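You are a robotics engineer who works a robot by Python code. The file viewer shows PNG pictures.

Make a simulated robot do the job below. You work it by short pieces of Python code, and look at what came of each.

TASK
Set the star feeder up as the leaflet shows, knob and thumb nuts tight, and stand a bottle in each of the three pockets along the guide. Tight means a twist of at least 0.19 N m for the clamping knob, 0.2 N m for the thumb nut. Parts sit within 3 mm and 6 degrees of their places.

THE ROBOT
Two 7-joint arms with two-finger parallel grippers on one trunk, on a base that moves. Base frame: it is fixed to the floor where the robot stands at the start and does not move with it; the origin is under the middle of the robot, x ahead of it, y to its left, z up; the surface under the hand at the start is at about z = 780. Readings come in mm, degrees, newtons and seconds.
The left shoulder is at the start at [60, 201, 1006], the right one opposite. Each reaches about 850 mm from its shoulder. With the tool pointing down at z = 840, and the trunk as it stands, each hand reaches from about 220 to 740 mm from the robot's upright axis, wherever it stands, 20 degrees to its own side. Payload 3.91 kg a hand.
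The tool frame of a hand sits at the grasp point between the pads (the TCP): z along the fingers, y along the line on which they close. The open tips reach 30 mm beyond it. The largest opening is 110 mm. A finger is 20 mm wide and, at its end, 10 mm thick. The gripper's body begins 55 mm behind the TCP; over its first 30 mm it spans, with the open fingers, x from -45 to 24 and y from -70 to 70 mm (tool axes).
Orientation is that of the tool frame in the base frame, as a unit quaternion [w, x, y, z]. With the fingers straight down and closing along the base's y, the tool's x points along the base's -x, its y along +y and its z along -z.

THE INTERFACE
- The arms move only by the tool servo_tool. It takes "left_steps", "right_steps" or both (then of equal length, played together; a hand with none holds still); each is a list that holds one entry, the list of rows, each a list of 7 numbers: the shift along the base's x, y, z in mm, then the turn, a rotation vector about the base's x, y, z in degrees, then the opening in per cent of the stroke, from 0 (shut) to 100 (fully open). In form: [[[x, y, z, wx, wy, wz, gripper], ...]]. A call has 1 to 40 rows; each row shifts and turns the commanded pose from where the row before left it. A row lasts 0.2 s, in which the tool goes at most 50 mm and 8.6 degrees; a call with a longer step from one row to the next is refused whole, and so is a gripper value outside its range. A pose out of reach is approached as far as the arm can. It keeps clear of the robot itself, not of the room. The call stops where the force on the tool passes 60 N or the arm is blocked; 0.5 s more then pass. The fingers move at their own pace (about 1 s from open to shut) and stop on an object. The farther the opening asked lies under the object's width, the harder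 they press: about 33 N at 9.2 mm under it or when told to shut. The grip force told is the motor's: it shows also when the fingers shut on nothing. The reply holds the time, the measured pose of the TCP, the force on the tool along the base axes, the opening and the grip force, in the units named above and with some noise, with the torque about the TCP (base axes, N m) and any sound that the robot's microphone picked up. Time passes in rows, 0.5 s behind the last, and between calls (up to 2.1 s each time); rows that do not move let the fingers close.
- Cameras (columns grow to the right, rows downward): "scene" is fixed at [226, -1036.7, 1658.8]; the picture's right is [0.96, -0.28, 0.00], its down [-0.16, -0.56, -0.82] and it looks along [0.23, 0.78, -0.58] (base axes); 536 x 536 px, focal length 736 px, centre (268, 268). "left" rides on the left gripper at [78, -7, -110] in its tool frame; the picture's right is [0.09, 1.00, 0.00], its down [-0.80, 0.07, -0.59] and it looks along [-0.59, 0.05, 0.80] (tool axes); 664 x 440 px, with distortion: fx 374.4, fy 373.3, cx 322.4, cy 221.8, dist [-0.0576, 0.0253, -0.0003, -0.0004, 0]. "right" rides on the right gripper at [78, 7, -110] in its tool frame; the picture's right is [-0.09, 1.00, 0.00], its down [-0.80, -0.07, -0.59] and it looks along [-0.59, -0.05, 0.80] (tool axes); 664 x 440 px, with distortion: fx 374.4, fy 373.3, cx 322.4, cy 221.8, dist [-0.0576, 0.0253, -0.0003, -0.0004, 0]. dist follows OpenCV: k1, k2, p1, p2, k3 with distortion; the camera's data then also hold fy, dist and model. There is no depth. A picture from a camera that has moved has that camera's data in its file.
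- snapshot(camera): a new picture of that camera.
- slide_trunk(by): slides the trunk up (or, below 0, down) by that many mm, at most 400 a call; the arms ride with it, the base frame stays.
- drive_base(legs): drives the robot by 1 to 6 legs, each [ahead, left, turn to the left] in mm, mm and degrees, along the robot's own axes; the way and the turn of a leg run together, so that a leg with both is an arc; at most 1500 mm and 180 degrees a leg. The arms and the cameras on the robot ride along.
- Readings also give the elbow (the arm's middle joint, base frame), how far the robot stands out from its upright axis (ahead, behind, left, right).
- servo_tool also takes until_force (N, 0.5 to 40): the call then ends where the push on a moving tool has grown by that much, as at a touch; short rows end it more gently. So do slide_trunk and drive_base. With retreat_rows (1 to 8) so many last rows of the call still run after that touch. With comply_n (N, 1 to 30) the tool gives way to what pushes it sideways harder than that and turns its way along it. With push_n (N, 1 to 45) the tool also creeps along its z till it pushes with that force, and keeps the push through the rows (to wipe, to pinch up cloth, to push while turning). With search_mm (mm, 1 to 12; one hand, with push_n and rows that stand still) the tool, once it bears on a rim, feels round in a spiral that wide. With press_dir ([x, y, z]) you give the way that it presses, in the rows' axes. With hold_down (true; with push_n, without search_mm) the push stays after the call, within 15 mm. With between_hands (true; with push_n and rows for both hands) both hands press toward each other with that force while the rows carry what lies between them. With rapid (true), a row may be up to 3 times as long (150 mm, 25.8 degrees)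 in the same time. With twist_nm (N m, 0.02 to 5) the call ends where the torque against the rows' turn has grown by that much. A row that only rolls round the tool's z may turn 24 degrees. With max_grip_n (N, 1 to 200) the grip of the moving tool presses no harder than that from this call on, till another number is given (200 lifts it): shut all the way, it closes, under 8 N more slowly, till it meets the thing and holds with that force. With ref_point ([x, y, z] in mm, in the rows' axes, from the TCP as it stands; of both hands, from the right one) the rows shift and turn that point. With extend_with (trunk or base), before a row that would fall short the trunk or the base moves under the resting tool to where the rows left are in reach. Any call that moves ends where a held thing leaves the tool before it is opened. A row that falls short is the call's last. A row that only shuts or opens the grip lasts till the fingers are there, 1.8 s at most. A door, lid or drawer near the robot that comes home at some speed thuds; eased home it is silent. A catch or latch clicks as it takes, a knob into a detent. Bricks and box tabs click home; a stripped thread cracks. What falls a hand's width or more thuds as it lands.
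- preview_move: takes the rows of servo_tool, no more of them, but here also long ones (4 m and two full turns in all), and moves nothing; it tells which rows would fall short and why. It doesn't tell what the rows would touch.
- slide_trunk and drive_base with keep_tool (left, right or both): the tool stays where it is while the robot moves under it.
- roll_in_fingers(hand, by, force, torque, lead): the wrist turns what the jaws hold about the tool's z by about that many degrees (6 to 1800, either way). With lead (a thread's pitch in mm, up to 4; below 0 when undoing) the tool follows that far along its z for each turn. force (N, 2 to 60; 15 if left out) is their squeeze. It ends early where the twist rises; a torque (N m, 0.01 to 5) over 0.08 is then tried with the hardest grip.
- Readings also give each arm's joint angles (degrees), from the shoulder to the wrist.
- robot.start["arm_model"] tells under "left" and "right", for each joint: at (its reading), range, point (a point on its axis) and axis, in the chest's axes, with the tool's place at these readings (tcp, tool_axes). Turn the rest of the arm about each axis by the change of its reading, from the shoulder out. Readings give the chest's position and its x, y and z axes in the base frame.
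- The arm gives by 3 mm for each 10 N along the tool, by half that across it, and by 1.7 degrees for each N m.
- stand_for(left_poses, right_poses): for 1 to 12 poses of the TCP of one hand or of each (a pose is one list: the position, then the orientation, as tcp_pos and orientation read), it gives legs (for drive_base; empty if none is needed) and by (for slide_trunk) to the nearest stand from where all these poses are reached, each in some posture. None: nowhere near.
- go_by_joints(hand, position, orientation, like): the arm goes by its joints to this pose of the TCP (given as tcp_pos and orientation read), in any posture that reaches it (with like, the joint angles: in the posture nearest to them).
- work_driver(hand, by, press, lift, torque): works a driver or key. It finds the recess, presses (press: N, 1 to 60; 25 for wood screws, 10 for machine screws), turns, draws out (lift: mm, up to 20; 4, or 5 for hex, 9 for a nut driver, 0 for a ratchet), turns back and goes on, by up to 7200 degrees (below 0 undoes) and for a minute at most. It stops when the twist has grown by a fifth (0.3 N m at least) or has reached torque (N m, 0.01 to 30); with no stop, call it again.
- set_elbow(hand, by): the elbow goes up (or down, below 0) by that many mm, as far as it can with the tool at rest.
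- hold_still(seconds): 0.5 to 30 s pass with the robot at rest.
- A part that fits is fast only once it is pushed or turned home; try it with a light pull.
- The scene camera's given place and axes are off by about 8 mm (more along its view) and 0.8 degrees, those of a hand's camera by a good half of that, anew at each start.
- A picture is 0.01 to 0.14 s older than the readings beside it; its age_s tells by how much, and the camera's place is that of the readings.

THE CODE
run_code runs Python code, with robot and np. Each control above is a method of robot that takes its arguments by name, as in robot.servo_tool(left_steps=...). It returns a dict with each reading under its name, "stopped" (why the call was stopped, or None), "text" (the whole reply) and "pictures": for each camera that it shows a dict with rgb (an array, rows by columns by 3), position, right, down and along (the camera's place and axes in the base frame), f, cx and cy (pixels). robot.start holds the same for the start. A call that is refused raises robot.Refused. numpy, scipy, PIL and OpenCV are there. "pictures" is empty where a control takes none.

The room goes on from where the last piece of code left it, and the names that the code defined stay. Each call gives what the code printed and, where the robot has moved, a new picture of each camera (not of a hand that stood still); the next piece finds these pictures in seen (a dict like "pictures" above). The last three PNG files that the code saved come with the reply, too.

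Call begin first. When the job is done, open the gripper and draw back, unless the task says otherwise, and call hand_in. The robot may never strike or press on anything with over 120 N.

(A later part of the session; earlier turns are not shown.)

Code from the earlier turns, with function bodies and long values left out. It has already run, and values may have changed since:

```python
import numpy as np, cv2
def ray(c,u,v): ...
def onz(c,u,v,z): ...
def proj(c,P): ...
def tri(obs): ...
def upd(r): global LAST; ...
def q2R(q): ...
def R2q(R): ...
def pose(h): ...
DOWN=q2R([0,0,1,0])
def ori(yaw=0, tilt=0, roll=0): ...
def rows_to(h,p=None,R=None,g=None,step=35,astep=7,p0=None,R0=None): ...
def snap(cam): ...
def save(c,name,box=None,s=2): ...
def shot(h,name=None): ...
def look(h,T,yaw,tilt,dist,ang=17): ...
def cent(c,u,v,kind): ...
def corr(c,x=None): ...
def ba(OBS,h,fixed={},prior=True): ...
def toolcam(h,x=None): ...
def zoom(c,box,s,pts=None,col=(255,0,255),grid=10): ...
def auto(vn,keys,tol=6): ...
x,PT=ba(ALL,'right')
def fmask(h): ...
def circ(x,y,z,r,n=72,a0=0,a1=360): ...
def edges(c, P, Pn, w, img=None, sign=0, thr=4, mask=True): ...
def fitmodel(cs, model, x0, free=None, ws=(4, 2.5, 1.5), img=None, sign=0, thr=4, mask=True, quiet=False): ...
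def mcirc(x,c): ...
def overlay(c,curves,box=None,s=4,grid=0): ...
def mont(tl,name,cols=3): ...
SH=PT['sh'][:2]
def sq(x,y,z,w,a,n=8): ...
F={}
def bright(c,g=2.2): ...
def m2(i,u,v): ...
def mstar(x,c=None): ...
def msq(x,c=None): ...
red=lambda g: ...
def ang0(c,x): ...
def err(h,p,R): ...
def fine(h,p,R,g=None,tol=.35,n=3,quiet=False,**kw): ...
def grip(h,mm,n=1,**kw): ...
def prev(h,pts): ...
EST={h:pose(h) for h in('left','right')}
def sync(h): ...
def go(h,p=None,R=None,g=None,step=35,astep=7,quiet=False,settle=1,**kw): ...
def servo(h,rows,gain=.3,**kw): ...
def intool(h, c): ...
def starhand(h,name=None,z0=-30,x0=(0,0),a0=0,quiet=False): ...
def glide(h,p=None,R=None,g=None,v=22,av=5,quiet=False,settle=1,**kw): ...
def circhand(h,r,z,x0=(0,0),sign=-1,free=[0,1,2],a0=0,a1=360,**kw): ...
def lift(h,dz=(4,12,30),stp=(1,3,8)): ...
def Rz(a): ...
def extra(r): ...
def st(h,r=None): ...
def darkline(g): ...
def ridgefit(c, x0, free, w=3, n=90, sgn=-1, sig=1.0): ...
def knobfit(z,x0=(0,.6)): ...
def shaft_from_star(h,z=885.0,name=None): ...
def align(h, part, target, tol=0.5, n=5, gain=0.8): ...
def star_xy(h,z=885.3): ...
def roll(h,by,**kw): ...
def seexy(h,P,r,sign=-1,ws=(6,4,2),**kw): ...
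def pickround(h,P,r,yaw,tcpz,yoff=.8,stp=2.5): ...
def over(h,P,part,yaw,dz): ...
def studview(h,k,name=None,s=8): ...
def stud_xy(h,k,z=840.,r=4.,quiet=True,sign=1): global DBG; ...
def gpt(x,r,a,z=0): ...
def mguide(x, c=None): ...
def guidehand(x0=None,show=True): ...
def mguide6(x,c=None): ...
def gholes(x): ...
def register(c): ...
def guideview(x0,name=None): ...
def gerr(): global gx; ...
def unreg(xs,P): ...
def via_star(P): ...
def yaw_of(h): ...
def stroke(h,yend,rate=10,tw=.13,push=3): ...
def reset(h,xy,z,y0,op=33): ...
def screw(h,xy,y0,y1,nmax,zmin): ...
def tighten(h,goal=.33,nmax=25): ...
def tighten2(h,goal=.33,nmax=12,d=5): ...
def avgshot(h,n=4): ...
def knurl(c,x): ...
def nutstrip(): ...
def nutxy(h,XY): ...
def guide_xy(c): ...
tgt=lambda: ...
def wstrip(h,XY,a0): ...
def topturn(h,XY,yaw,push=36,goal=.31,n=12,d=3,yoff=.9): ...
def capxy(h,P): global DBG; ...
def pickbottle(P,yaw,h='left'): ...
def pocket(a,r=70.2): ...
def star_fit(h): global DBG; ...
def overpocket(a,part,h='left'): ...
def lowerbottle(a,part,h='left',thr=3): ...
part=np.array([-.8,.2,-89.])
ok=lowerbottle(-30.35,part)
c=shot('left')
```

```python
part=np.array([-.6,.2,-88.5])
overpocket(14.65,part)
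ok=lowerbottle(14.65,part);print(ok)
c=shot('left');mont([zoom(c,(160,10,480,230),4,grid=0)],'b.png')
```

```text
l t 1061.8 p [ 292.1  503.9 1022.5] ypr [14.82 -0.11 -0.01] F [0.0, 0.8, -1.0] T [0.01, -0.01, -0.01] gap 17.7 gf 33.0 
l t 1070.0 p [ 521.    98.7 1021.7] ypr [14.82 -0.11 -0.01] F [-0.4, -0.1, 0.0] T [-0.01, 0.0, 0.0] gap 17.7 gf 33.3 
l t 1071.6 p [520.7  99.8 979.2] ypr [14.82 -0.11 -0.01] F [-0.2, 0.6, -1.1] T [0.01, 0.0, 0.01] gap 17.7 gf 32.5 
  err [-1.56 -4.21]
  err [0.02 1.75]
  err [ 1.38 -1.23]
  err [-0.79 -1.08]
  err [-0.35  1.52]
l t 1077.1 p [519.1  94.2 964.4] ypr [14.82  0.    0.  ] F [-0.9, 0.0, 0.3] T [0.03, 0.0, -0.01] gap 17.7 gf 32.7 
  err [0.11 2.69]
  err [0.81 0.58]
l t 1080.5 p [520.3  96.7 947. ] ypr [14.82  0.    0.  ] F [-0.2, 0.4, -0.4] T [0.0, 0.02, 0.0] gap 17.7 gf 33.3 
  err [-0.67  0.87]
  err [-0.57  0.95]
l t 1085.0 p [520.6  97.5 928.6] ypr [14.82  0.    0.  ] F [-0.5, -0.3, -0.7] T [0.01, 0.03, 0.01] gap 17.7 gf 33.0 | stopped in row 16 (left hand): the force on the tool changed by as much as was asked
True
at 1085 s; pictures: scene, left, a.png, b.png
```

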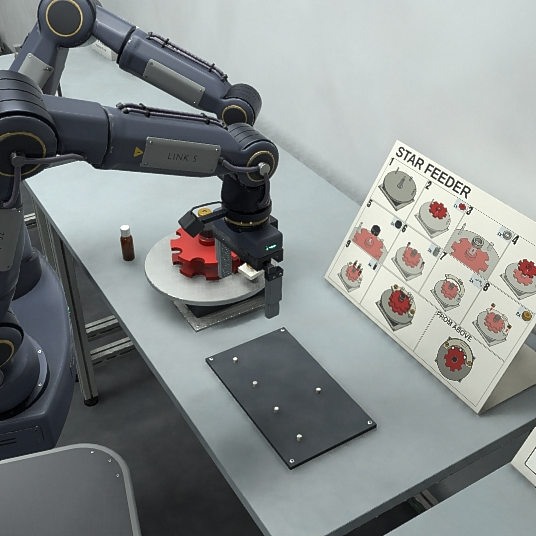

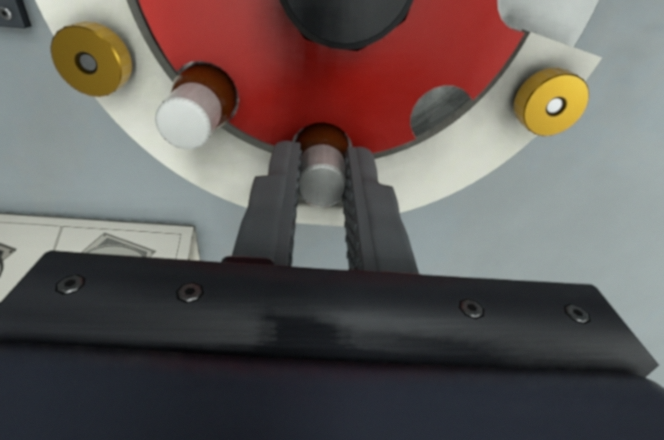

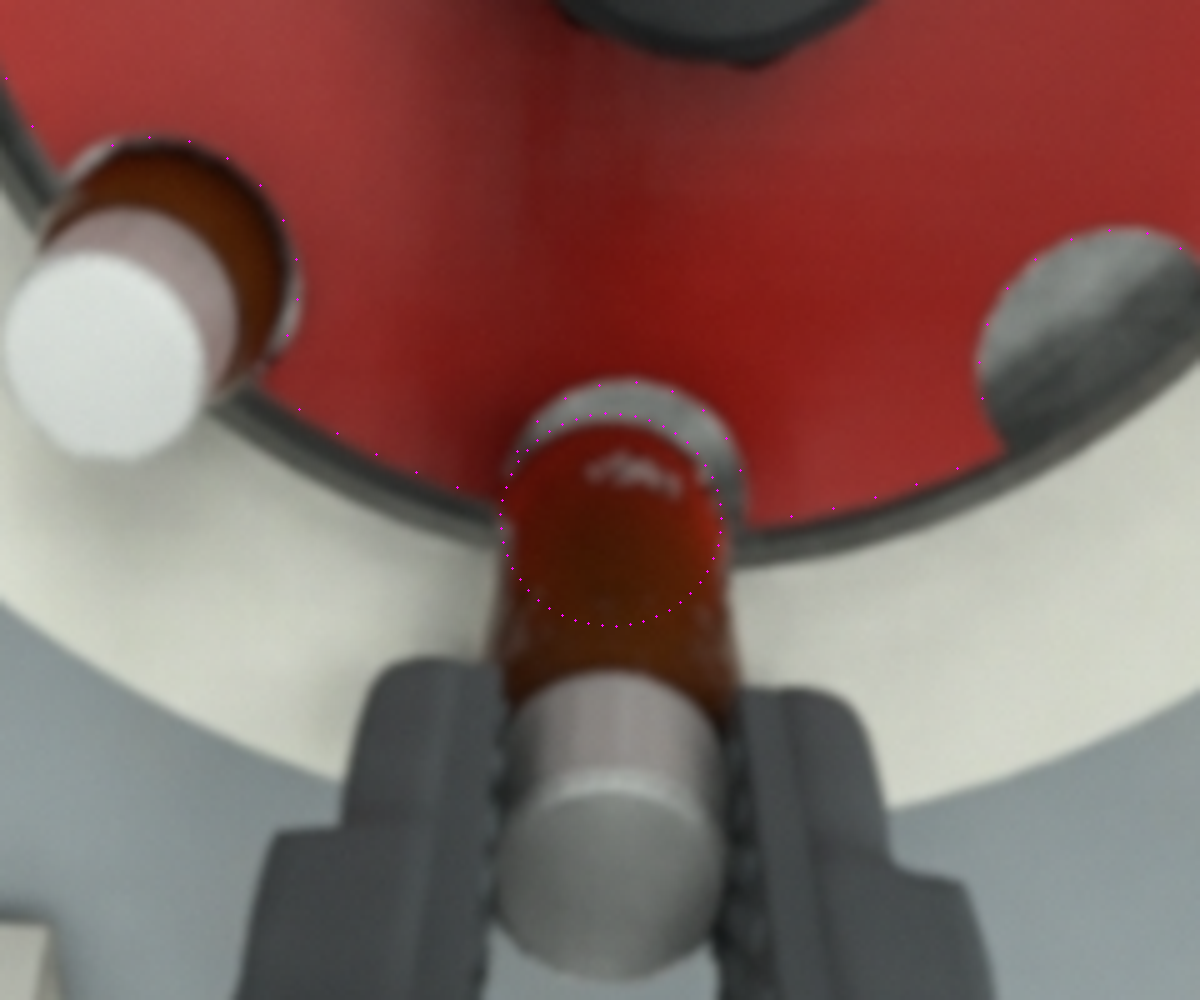

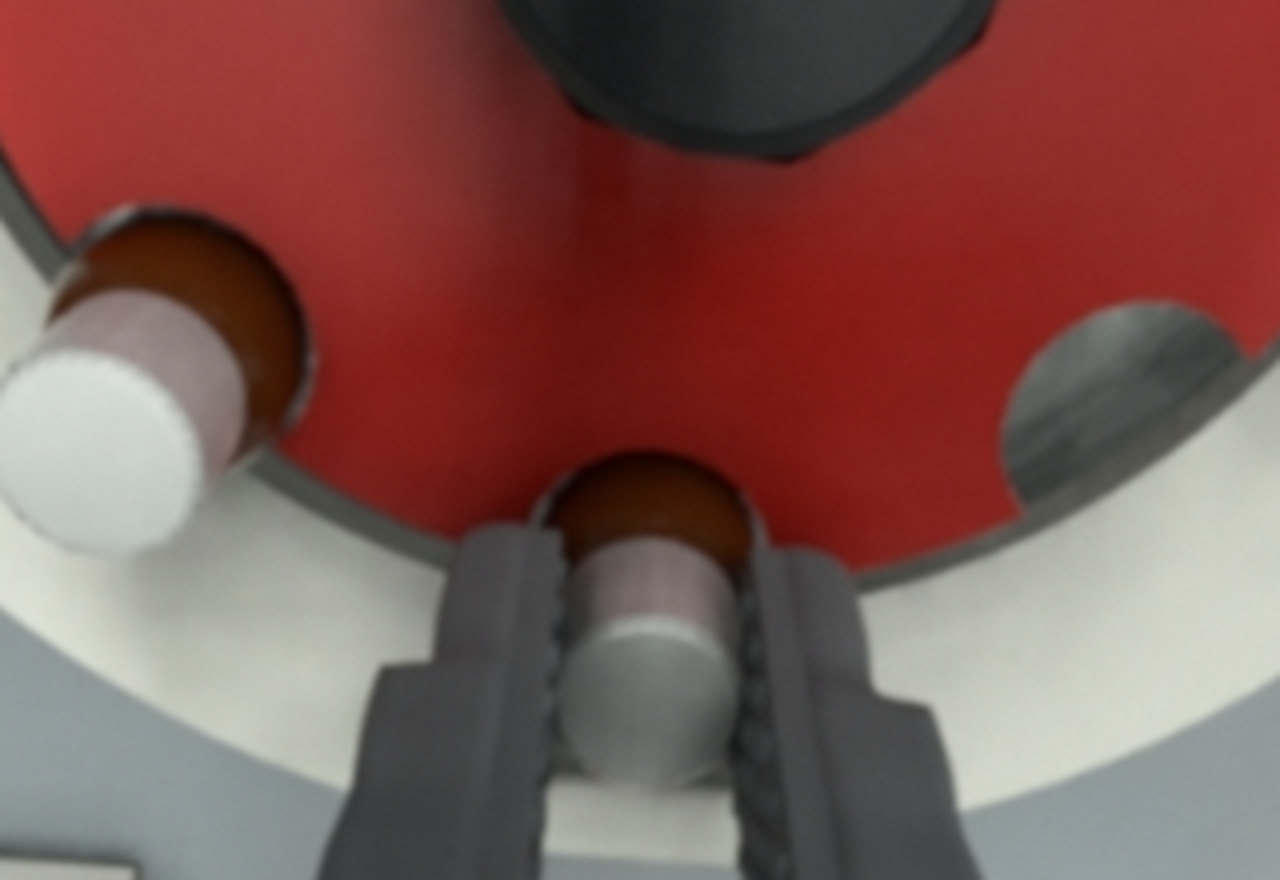

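```python
grip('left',30,n=2)
glide('left',EST['left'][0]+[0,0,75],v=12)
glide('left',[340,230,1000],ori(50),v=28)
capH,botH=pickbottle(np.array([309.8,217.8]),59.65)
```

```text
l t 1085.9 p [518.9  95.5 929. ] ypr [14.25  0.11  0.01] F [0.0, -0.1, 0.2] T [-0.02, 0.01, 0.01] gap 30.6 gf 0.0 
l t 1088.2 p [ 520.3   96.1 1004.5] ypr [14.25  0.11  0.01] F [-0.5, 0.5, -0.4] T [0.01, 0.01, 0.0] gap 30.6 gf 0.1 
l t 1091.1 p [339.9 229.8 999.5] ypr [49.9  -0.01 -0.26] F [-0.6, 0.1, 0.4] T [-0.01, -0.02, 0.0] gap 30.6 gf 0.1 
l t 1092.8 p [310.5 217.6 944.3] ypr [59.75 -0.31  0.08] F [-0.2, 0.4, 0.2] T [-0.02, 0.01, -0.01] gap 44.3 gf 0.0 
l t 1094.3 p [309.6 218.6 905.7] ypr [59.75 -0.31  0.08] F [0.1, -0.3, -1.2] T [-0.01, 0.02, -0.01] gap 44.3 gf 0.0 
cap [311.1  217.55] 9.28355519591175
l t 1097.6 p [311.6 218.4 869.1] ypr [59.59  0.1   0.06] F [0.3, 0.6, 0.1] T [0.01, -0.02, 0.02] gap 44.3 gf 0.0 
  err [-1.94 -1.51]
  err [-1.06  0.64]
  err [-0.9  1.3]
  err [1.37 0.74]
l t 1101.1 p [308.8 217.9 868.9] ypr [59.59  0.3   0.17] F [-0.1, -0.3, 0.2] T [0.02, 0.01, 0.0] gap 17.4 gf 33.1 
l t 1102.4 p [309.1 218.5 872.3] ypr [59.59  0.3   0.17] F [0.4, 0.6, -0.2] T [0.01, -0.01, -0.01] gap 17.4 gf 32.7 
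l t 1103.7 p [309.  217.3 883.6] ypr [59.59  0.3   0.17] F [0.6, -0.5, -0.4] T [0.01, -0.03, 0.01] gap 17.4 gf 32.8 
l t 1105.2 p [308.9 217.1 908.6] ypr [59.59  0.3   0.17] F [-0.5, 0.6, -0.4] T [-0.04, -0.03, -0.02] gap 17.4 gf 33.3 
fit [ -0.17   0.01 -15.2    9.78] n 34 med 0.42
fit [  3.15  -0.25 -88.5   11.8 ] n 39 med 1.06
at 1105 s; pictures: scene, left, a.png
```

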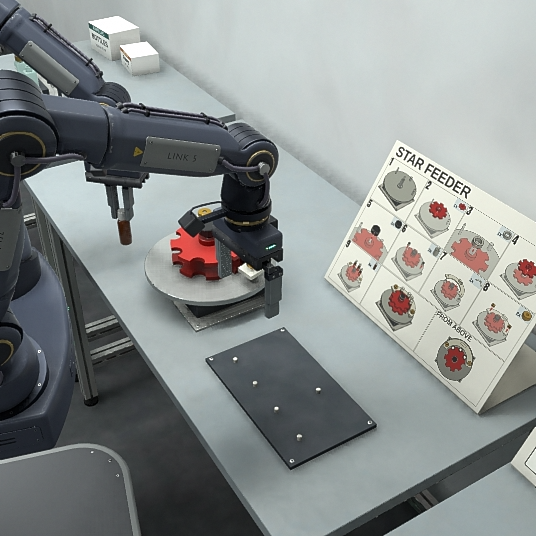

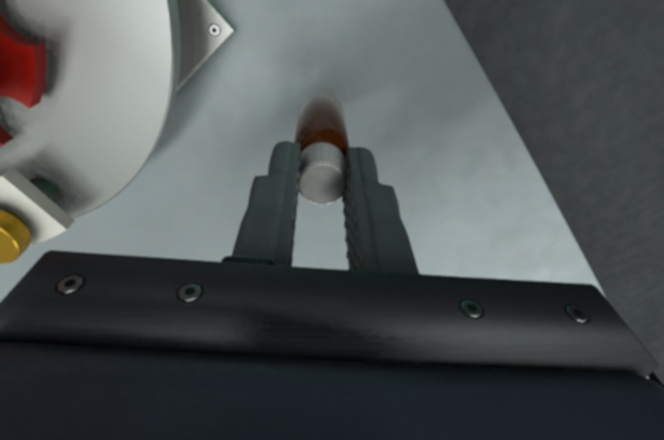

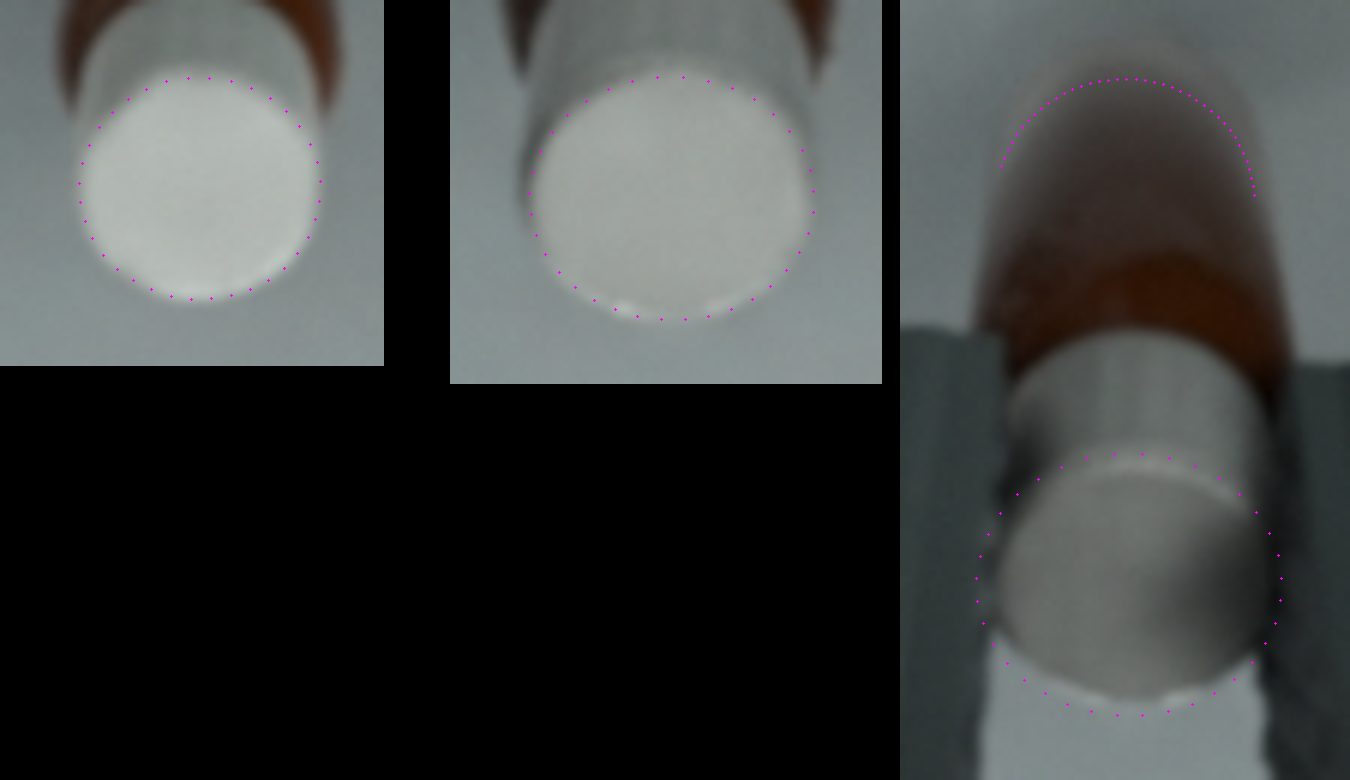

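```python
part=np.array([-.8,.2,-88.8])
overpocket(59.65,part)
ok=lowerbottle(59.65,part);print(ok)
c=shot('left');mont([zoom(c,(160,10,480,230),4,grid=0)],'b.png')
```

```text
l t 1107.8 p [ 309.2  217.4 1023.1] ypr [59.59  0.3   0.17] F [0.6, 0.2, 0.3] T [0.01, 0.0, 0.03] gap 17.4 gf 32.6 
l t 1110.8 p [ 486.4  141.7 1021.6] ypr [59.59  0.06 -0.1 ] F [-0.6, 0.4, -0.3] T [-0.02, -0.02, 0.01] gap 17.4 gf 33.0 
l t 1112.5 p [488.3 142.6 979.4] ypr [59.59  0.06 -0.1 ] F [0.4, 0.1, -0.6] T [0.02, 0.03, -0.01] gap 17.4 gf 33.0 
  err [-1.44 -2.63]
  err [-0.73  2.  ]
  err [-0.94 -1.66]
  err [-0.79  2.63]
  err [ 0.74 -0.77]
l t 1117.9 p [487.  142.7 964.7] ypr [59.59  0.06 -0.1 ] F [-0.1, -0.4, -0.2] T [0.02, 0.01, -0.01] gap 17.4 gf 33.5 
  err [ 0.15 -2.25]
  err [ 0.19 -0.69]
l t 1121.0 p [486.5 140.7 947.2] ypr [59.59  0.06 -0.1 ] F [0.7, 0.2, -1.0] T [0.01, 0.02, 0.0] gap 17.4 gf 33.4 
  err [ 0.56 -0.2 ]
l t 1124.7 p [485.9 139.5 930.2] ypr [59.59  0.    0.  ] F [0.1, 0.4, -0.8] T [-0.01, 0.01, 0.03] gap 17.4 gf 33.3 | stopped in row 16 (left hand): the force on the tool changed by as much as was asked
True
at 1125 s; pictures: scene, left, a.png, b.png
```

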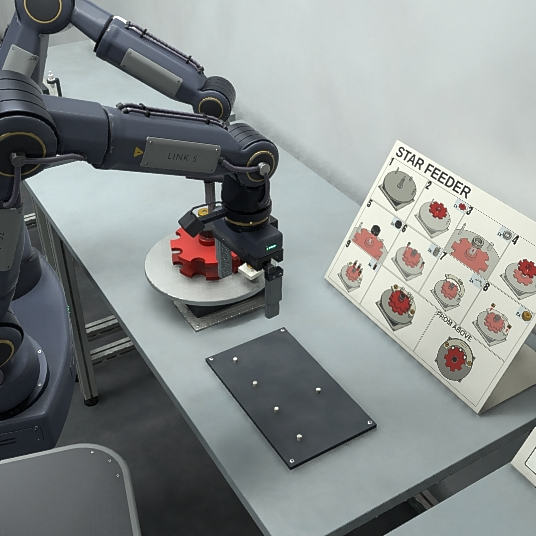

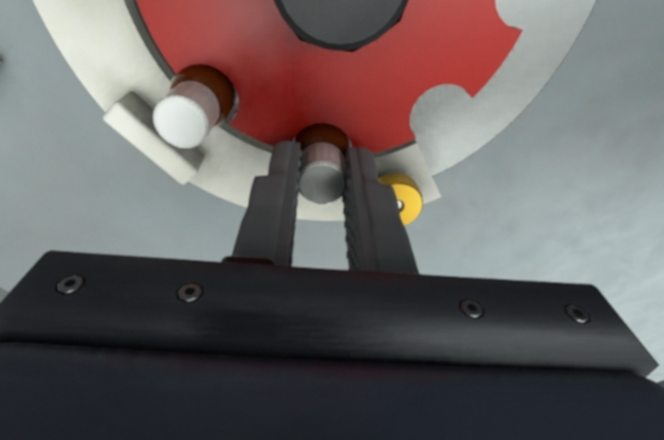

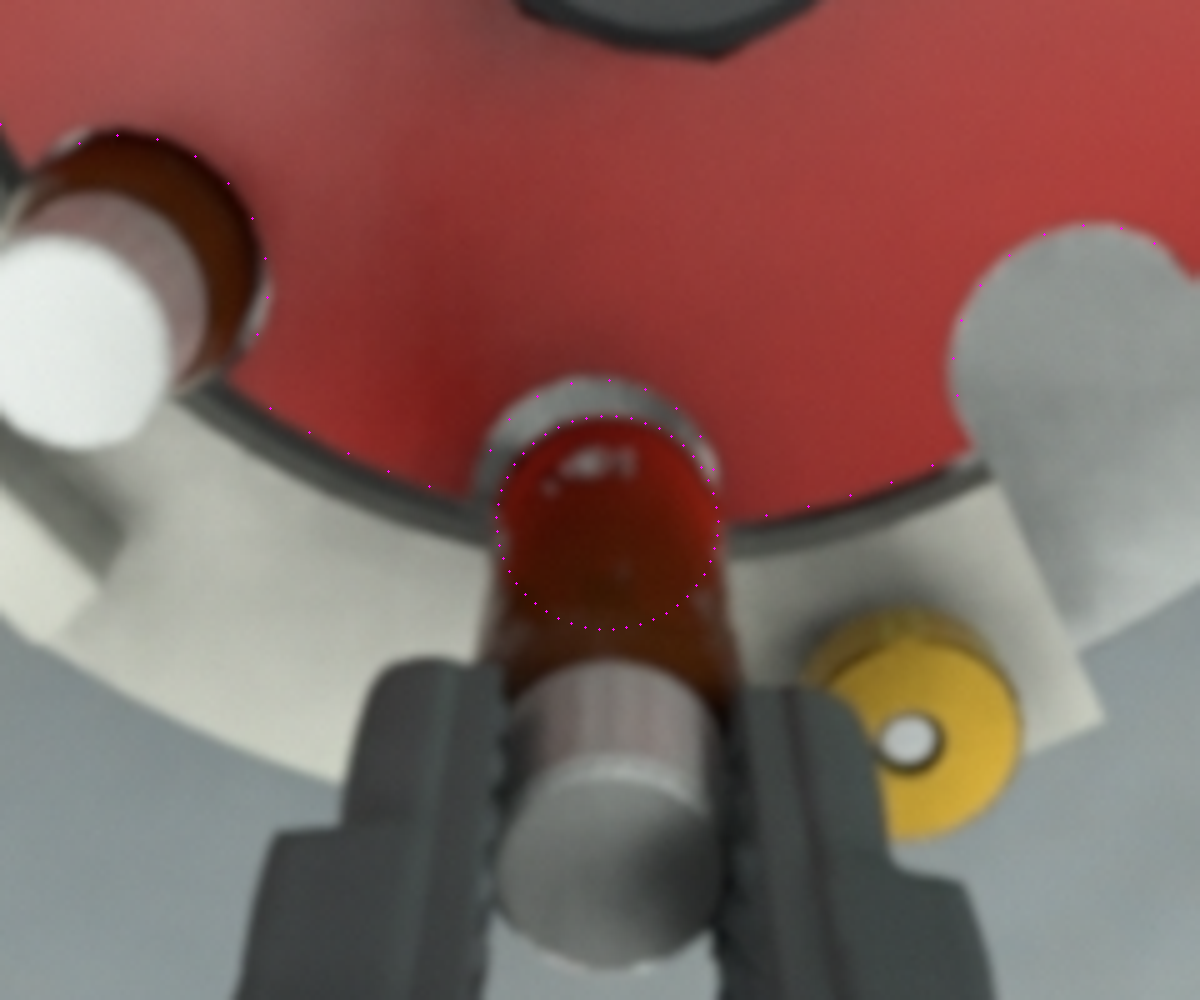

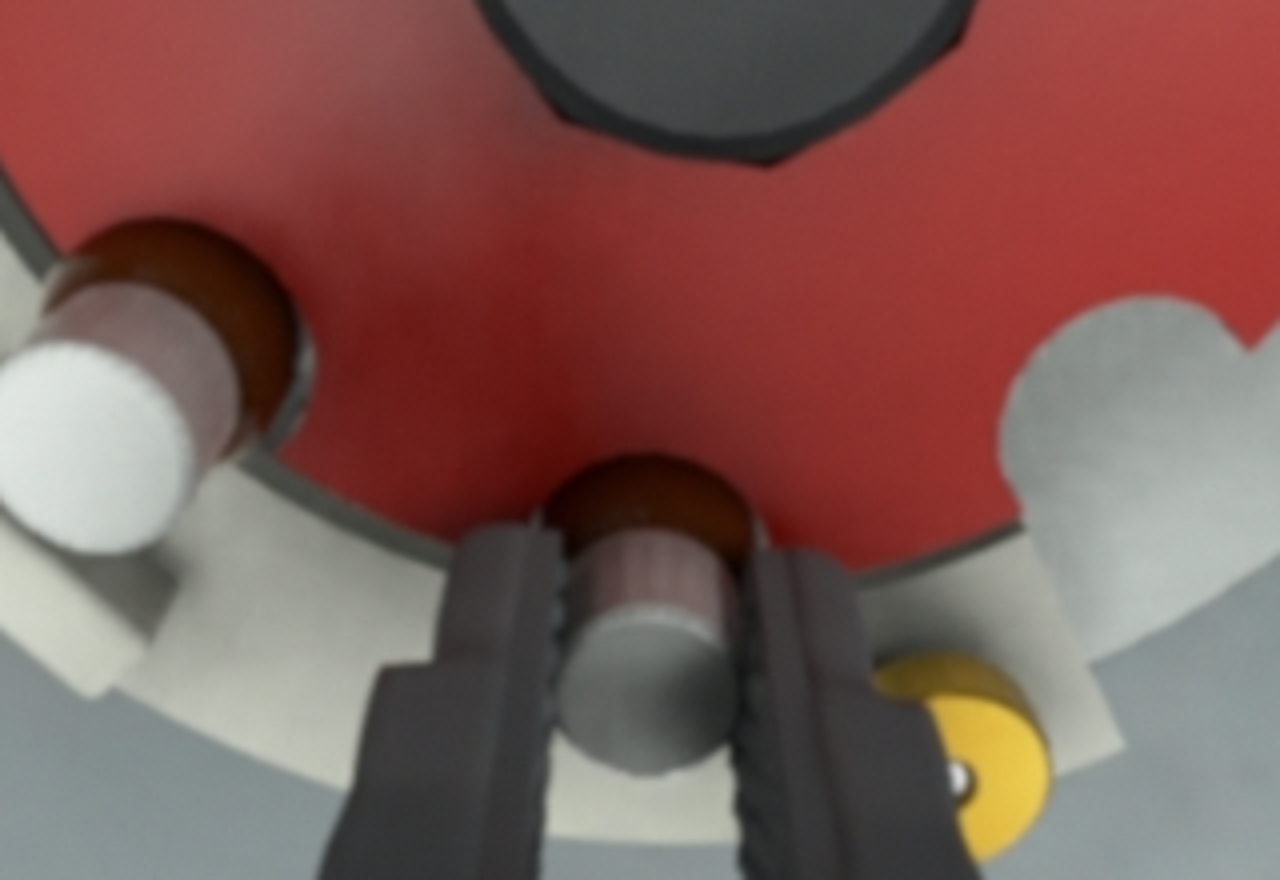

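```python
grip('left',30,n=2)
glide('left',EST['left'][0]+[0,0,85],v=12)
glide('left',[400,420,1080],ori(0),g=100,v=30,av=8)
sync('right');FV=[]
for yaw,tilt,dist in((14.6,-18,340),(60,15,330)):
    p,R=look('right',[480,88,890],yaw,tilt,dist,18);print(p)
    glide('right',p,R,v=30,av=8,settle=2);FV.append(register(corr(shot('right')))[0])
p,R=look('right',[470,60,872],95,62,300,22);print(p)
glide('right',[470,-150,1020],ori(90,50),v=30,av=8)
glide('right',p,R,v=20,av=8,settle=2);cs=shot('right')
for a in(-30.35,14.65,59.65):
    P=pocket(a,69.6);x=fitmodel(FV,mcirc,[*P[:2],914,9.3],sign=-1,ws=(5,3,2),quiet=True);print('cap',a,x,'off',x[:2]-P[:2])
for k in('stR','stL'):
    x=fitmodel(FV,mcirc,[*PT[k][:2],886,4.25],sign=1,ws=(4,2.5,1.5),thr=1.5,quiet=True);print(k,x)
g=fitmodel(FV,mguide6,[*SH,870,14.6,0,0],sign=-1,ws=(4,2.5,1.5),thr=8)
save(FV[0]['rgb'][:290,130:530][::-1,::-1],'a.png',s=3);save(cs['rgb'][:290,100:560][::-1,::-1],'b.png',s=3)
```

```text
l t 1125.7 p [485.6 139.9 928.9] ypr [59.59  0.    0.  ] F [0.1, 0.3, 0.4] T [0.01, 0.0, 0.02] gap 30.5 gf 0.0 
l t 1128.4 p [ 486.1  141.8 1013.3] ypr [59.59  0.    0.  ] F [0.1, 0.5, 0.1] T [-0.01, -0.01, 0.0] gap 30.5 gf 0.0 
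l t 1132.5 p [ 400.2  419.5 1079.9] ypr [ 0.   -0.11  0.  ] F [0.0, -0.6, 0.6] T [-0.02, -0.03, 0.0] gap 110.4 gf 0.1 
[ 520.66   91.36 1101.28]
r t 1136.2 p [ 506.7   43.8 1085.5] ypr [15.21 14.81  0.24] F [0.8, 0.0, 0.4] T [0.02, -0.03, 0.04] gap 110.3 gf 0.2 
  >> right hand out of reach, approached as far as the arm can: row 13 (row 13: joint 6 at its end (1 is at the shoulder); short by 7.0 mm and 1.0 degrees)
[ 448.1    18.75 1080.7 ]
r t 1138.9 p [ 450.8   22.7 1081.4] ypr [ 60.19 -15.02  -0.21] F [-0.3, -0.5, 1.1] T [0.03, 0.0, 0.01] gap 110.3 gf 0.1 
[ 491.32 -103.38  920.59]
r t 1141.8 p [ 470.1 -152.  1018.5] ypr [ 89.71 -49.76   0.04] F [-0.1, 0.9, 0.1] T [0.0, 0.0, 0.03] gap 110.3 gf 0.0 
r t 1144.1 p [ 490.5 -103.2  919.6] ypr [ 95.37 -61.85   0.19] F [0.5, 0.4, 0.2] T [0.01, 0.0, -0.03] gap 110.3 gf 0.1 
cap -30.35 [511.96  43.83 914.21   9.3 ] off [ 0.07 -1.28]
cap 14.65 [519.82  96.81 913.67   9.28] off [ 0.65 -1.07]
cap 59.65 [486.72 140.06 914.57   9.16] off [-0.28 -0.28]
stR [513.08  -3.32 884.3    4.49]
stL [468.05 182.85 884.97   4.54]
fit [452.63  79.74 870.44  13.38   0.54  -0.04] n 134 med 0.17
at 1144 s; pictures: scene, right, left, a.png, b.png
```

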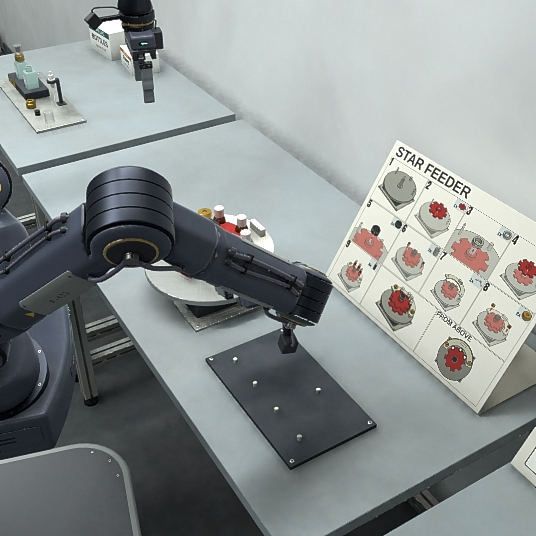

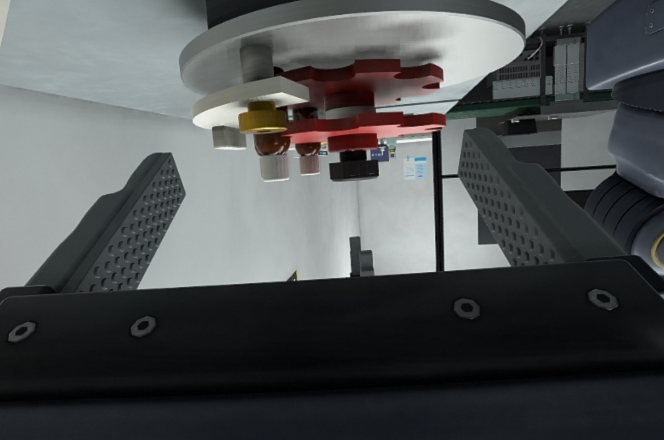

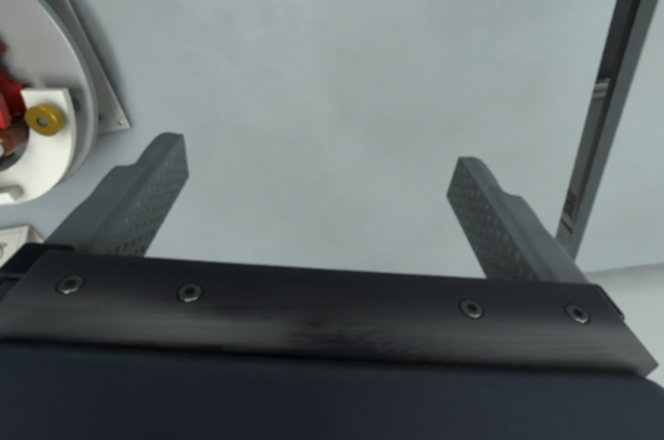

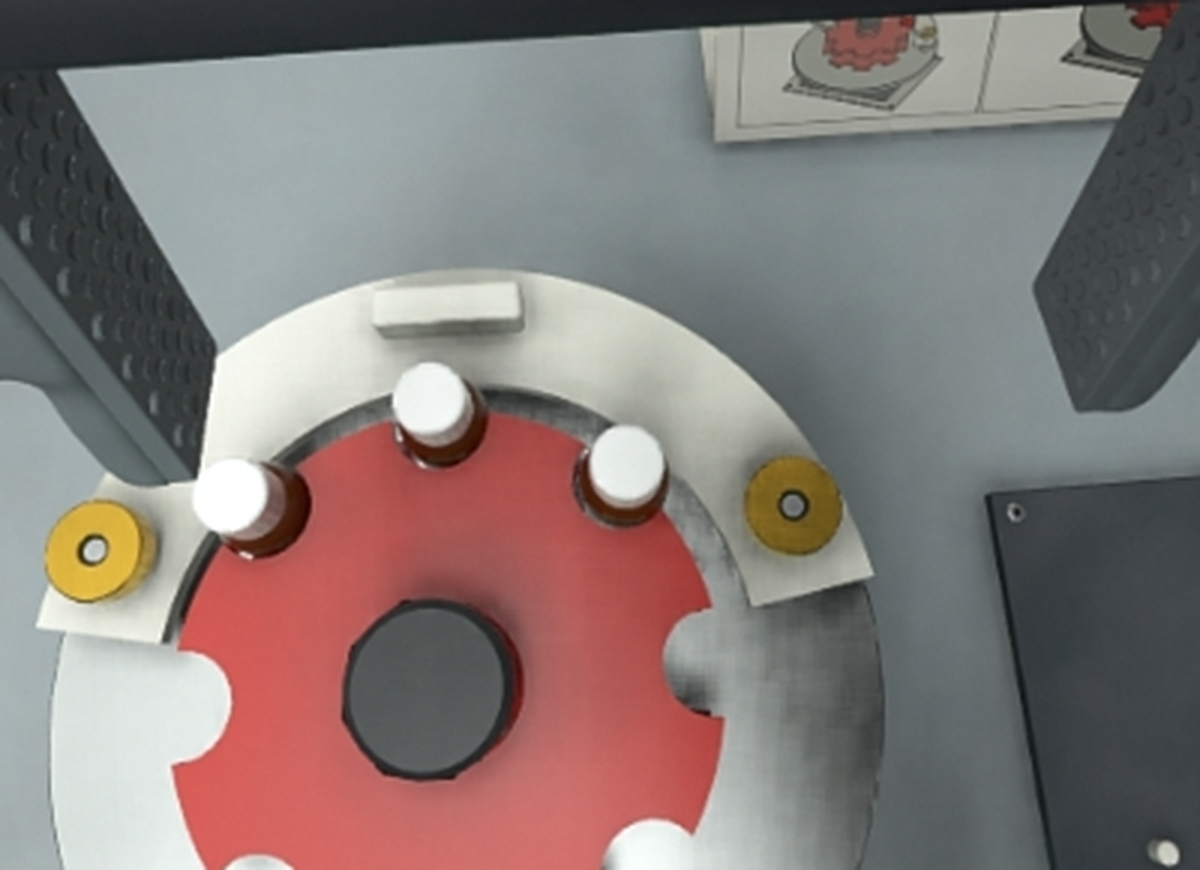

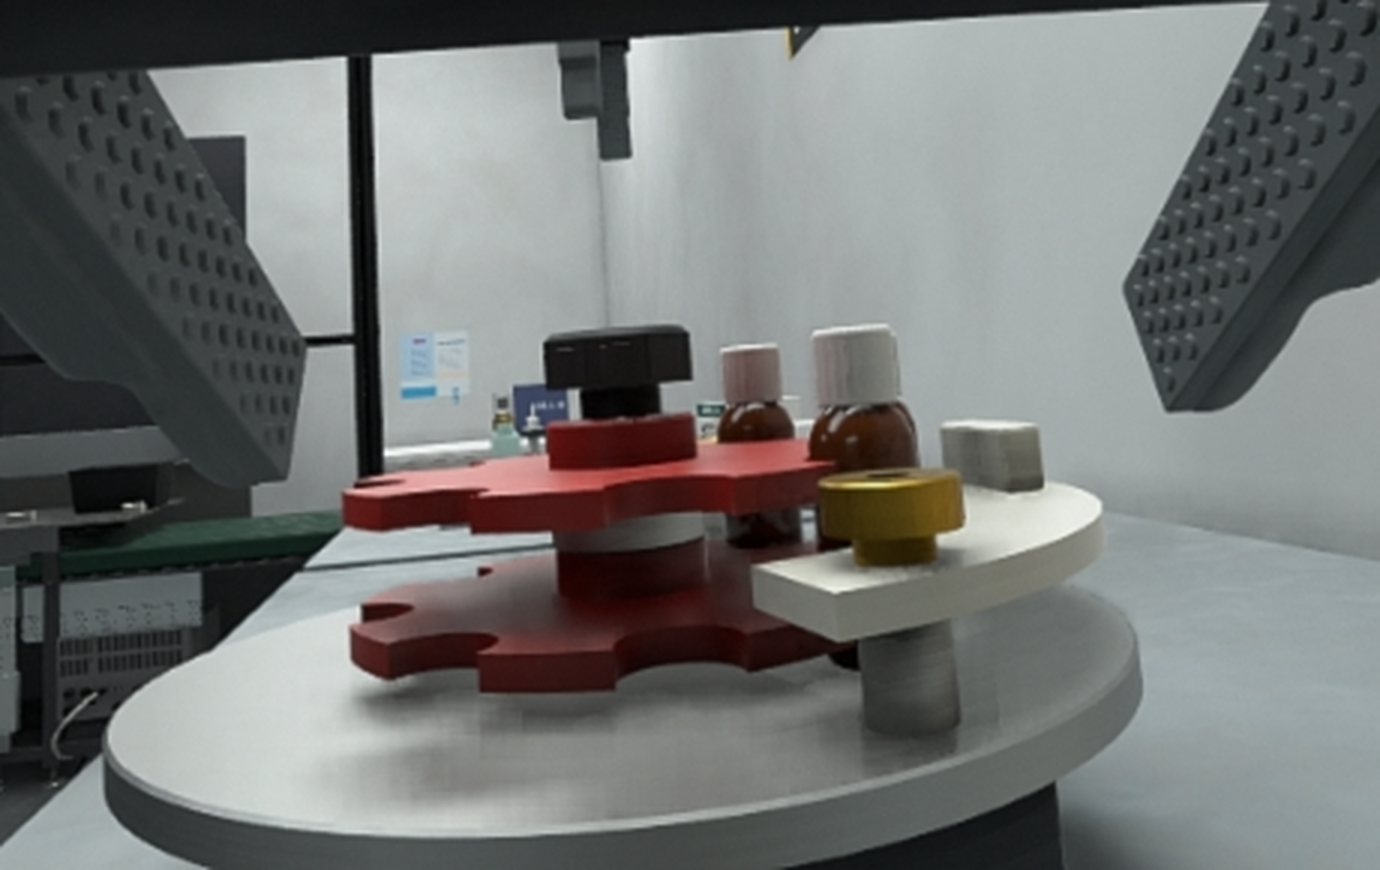

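```python
glide('right',[470,-200,1040],ori(80,40),v=25,av=8)
glide('right',[380,-300,1100],ori(10,0),v=30,av=8)
r=upd(robot.hold_still(seconds=2));st('left');st('right')
s=snap('scene');save(s,'a.png',s=2)
```

```text
r t 1146.4 p [ 469.6 -200.6 1038.9] ypr [ 79.98 -40.13  -0.23] F [1.0, 0.6, 0.6] T [-0.03, 0.0, -0.01] gap 110.3 gf 0.1 
r t 1149.9 p [ 380.2 -301.2 1101.1] ypr [ 9.87  0.12 -0.1 ] F [0.1, 0.4, 0.4] T [0.03, -0.02, -0.01] gap 110.3 gf 0.0 
l t 1151.9 p [ 399.5  419.5 1079.7] ypr [ 0.   -0.11  0.  ] F [0.6, 0.4, -0.5] T [-0.01, 0.0, -0.01] gap 110.4 gf 0.0 
r t 1151.9 p [ 380.3 -301.  1101.1] ypr [ 9.98  0.12 -0.1 ] F [-0.6, -0.3, 0.0] T [0.03, 0.0, 0.0] gap 110.3 gf 0.0
at 1152 s; pictures: scene, right, a.png
```

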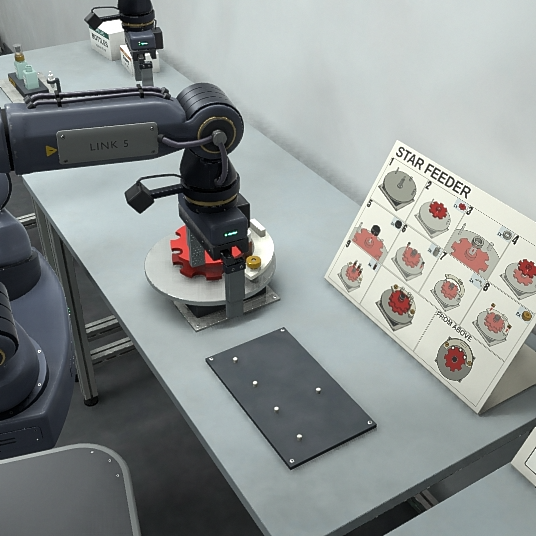

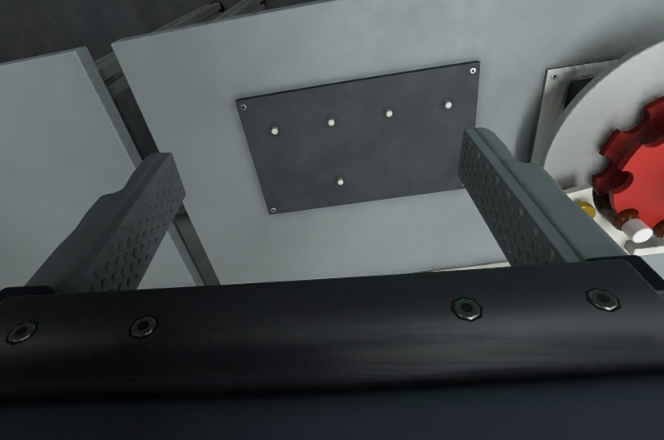

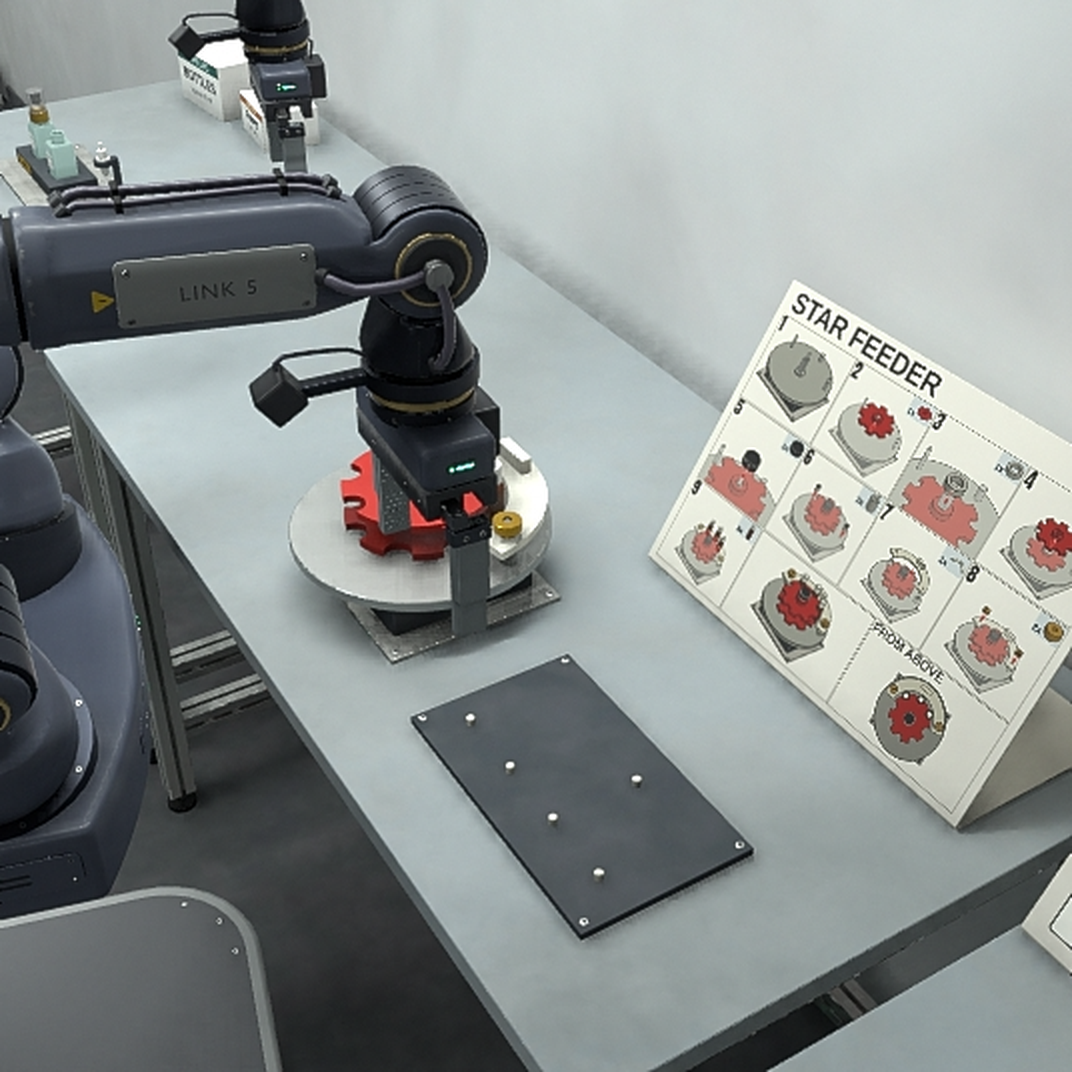

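Request:
hand_in()

```text
Handed in.
```

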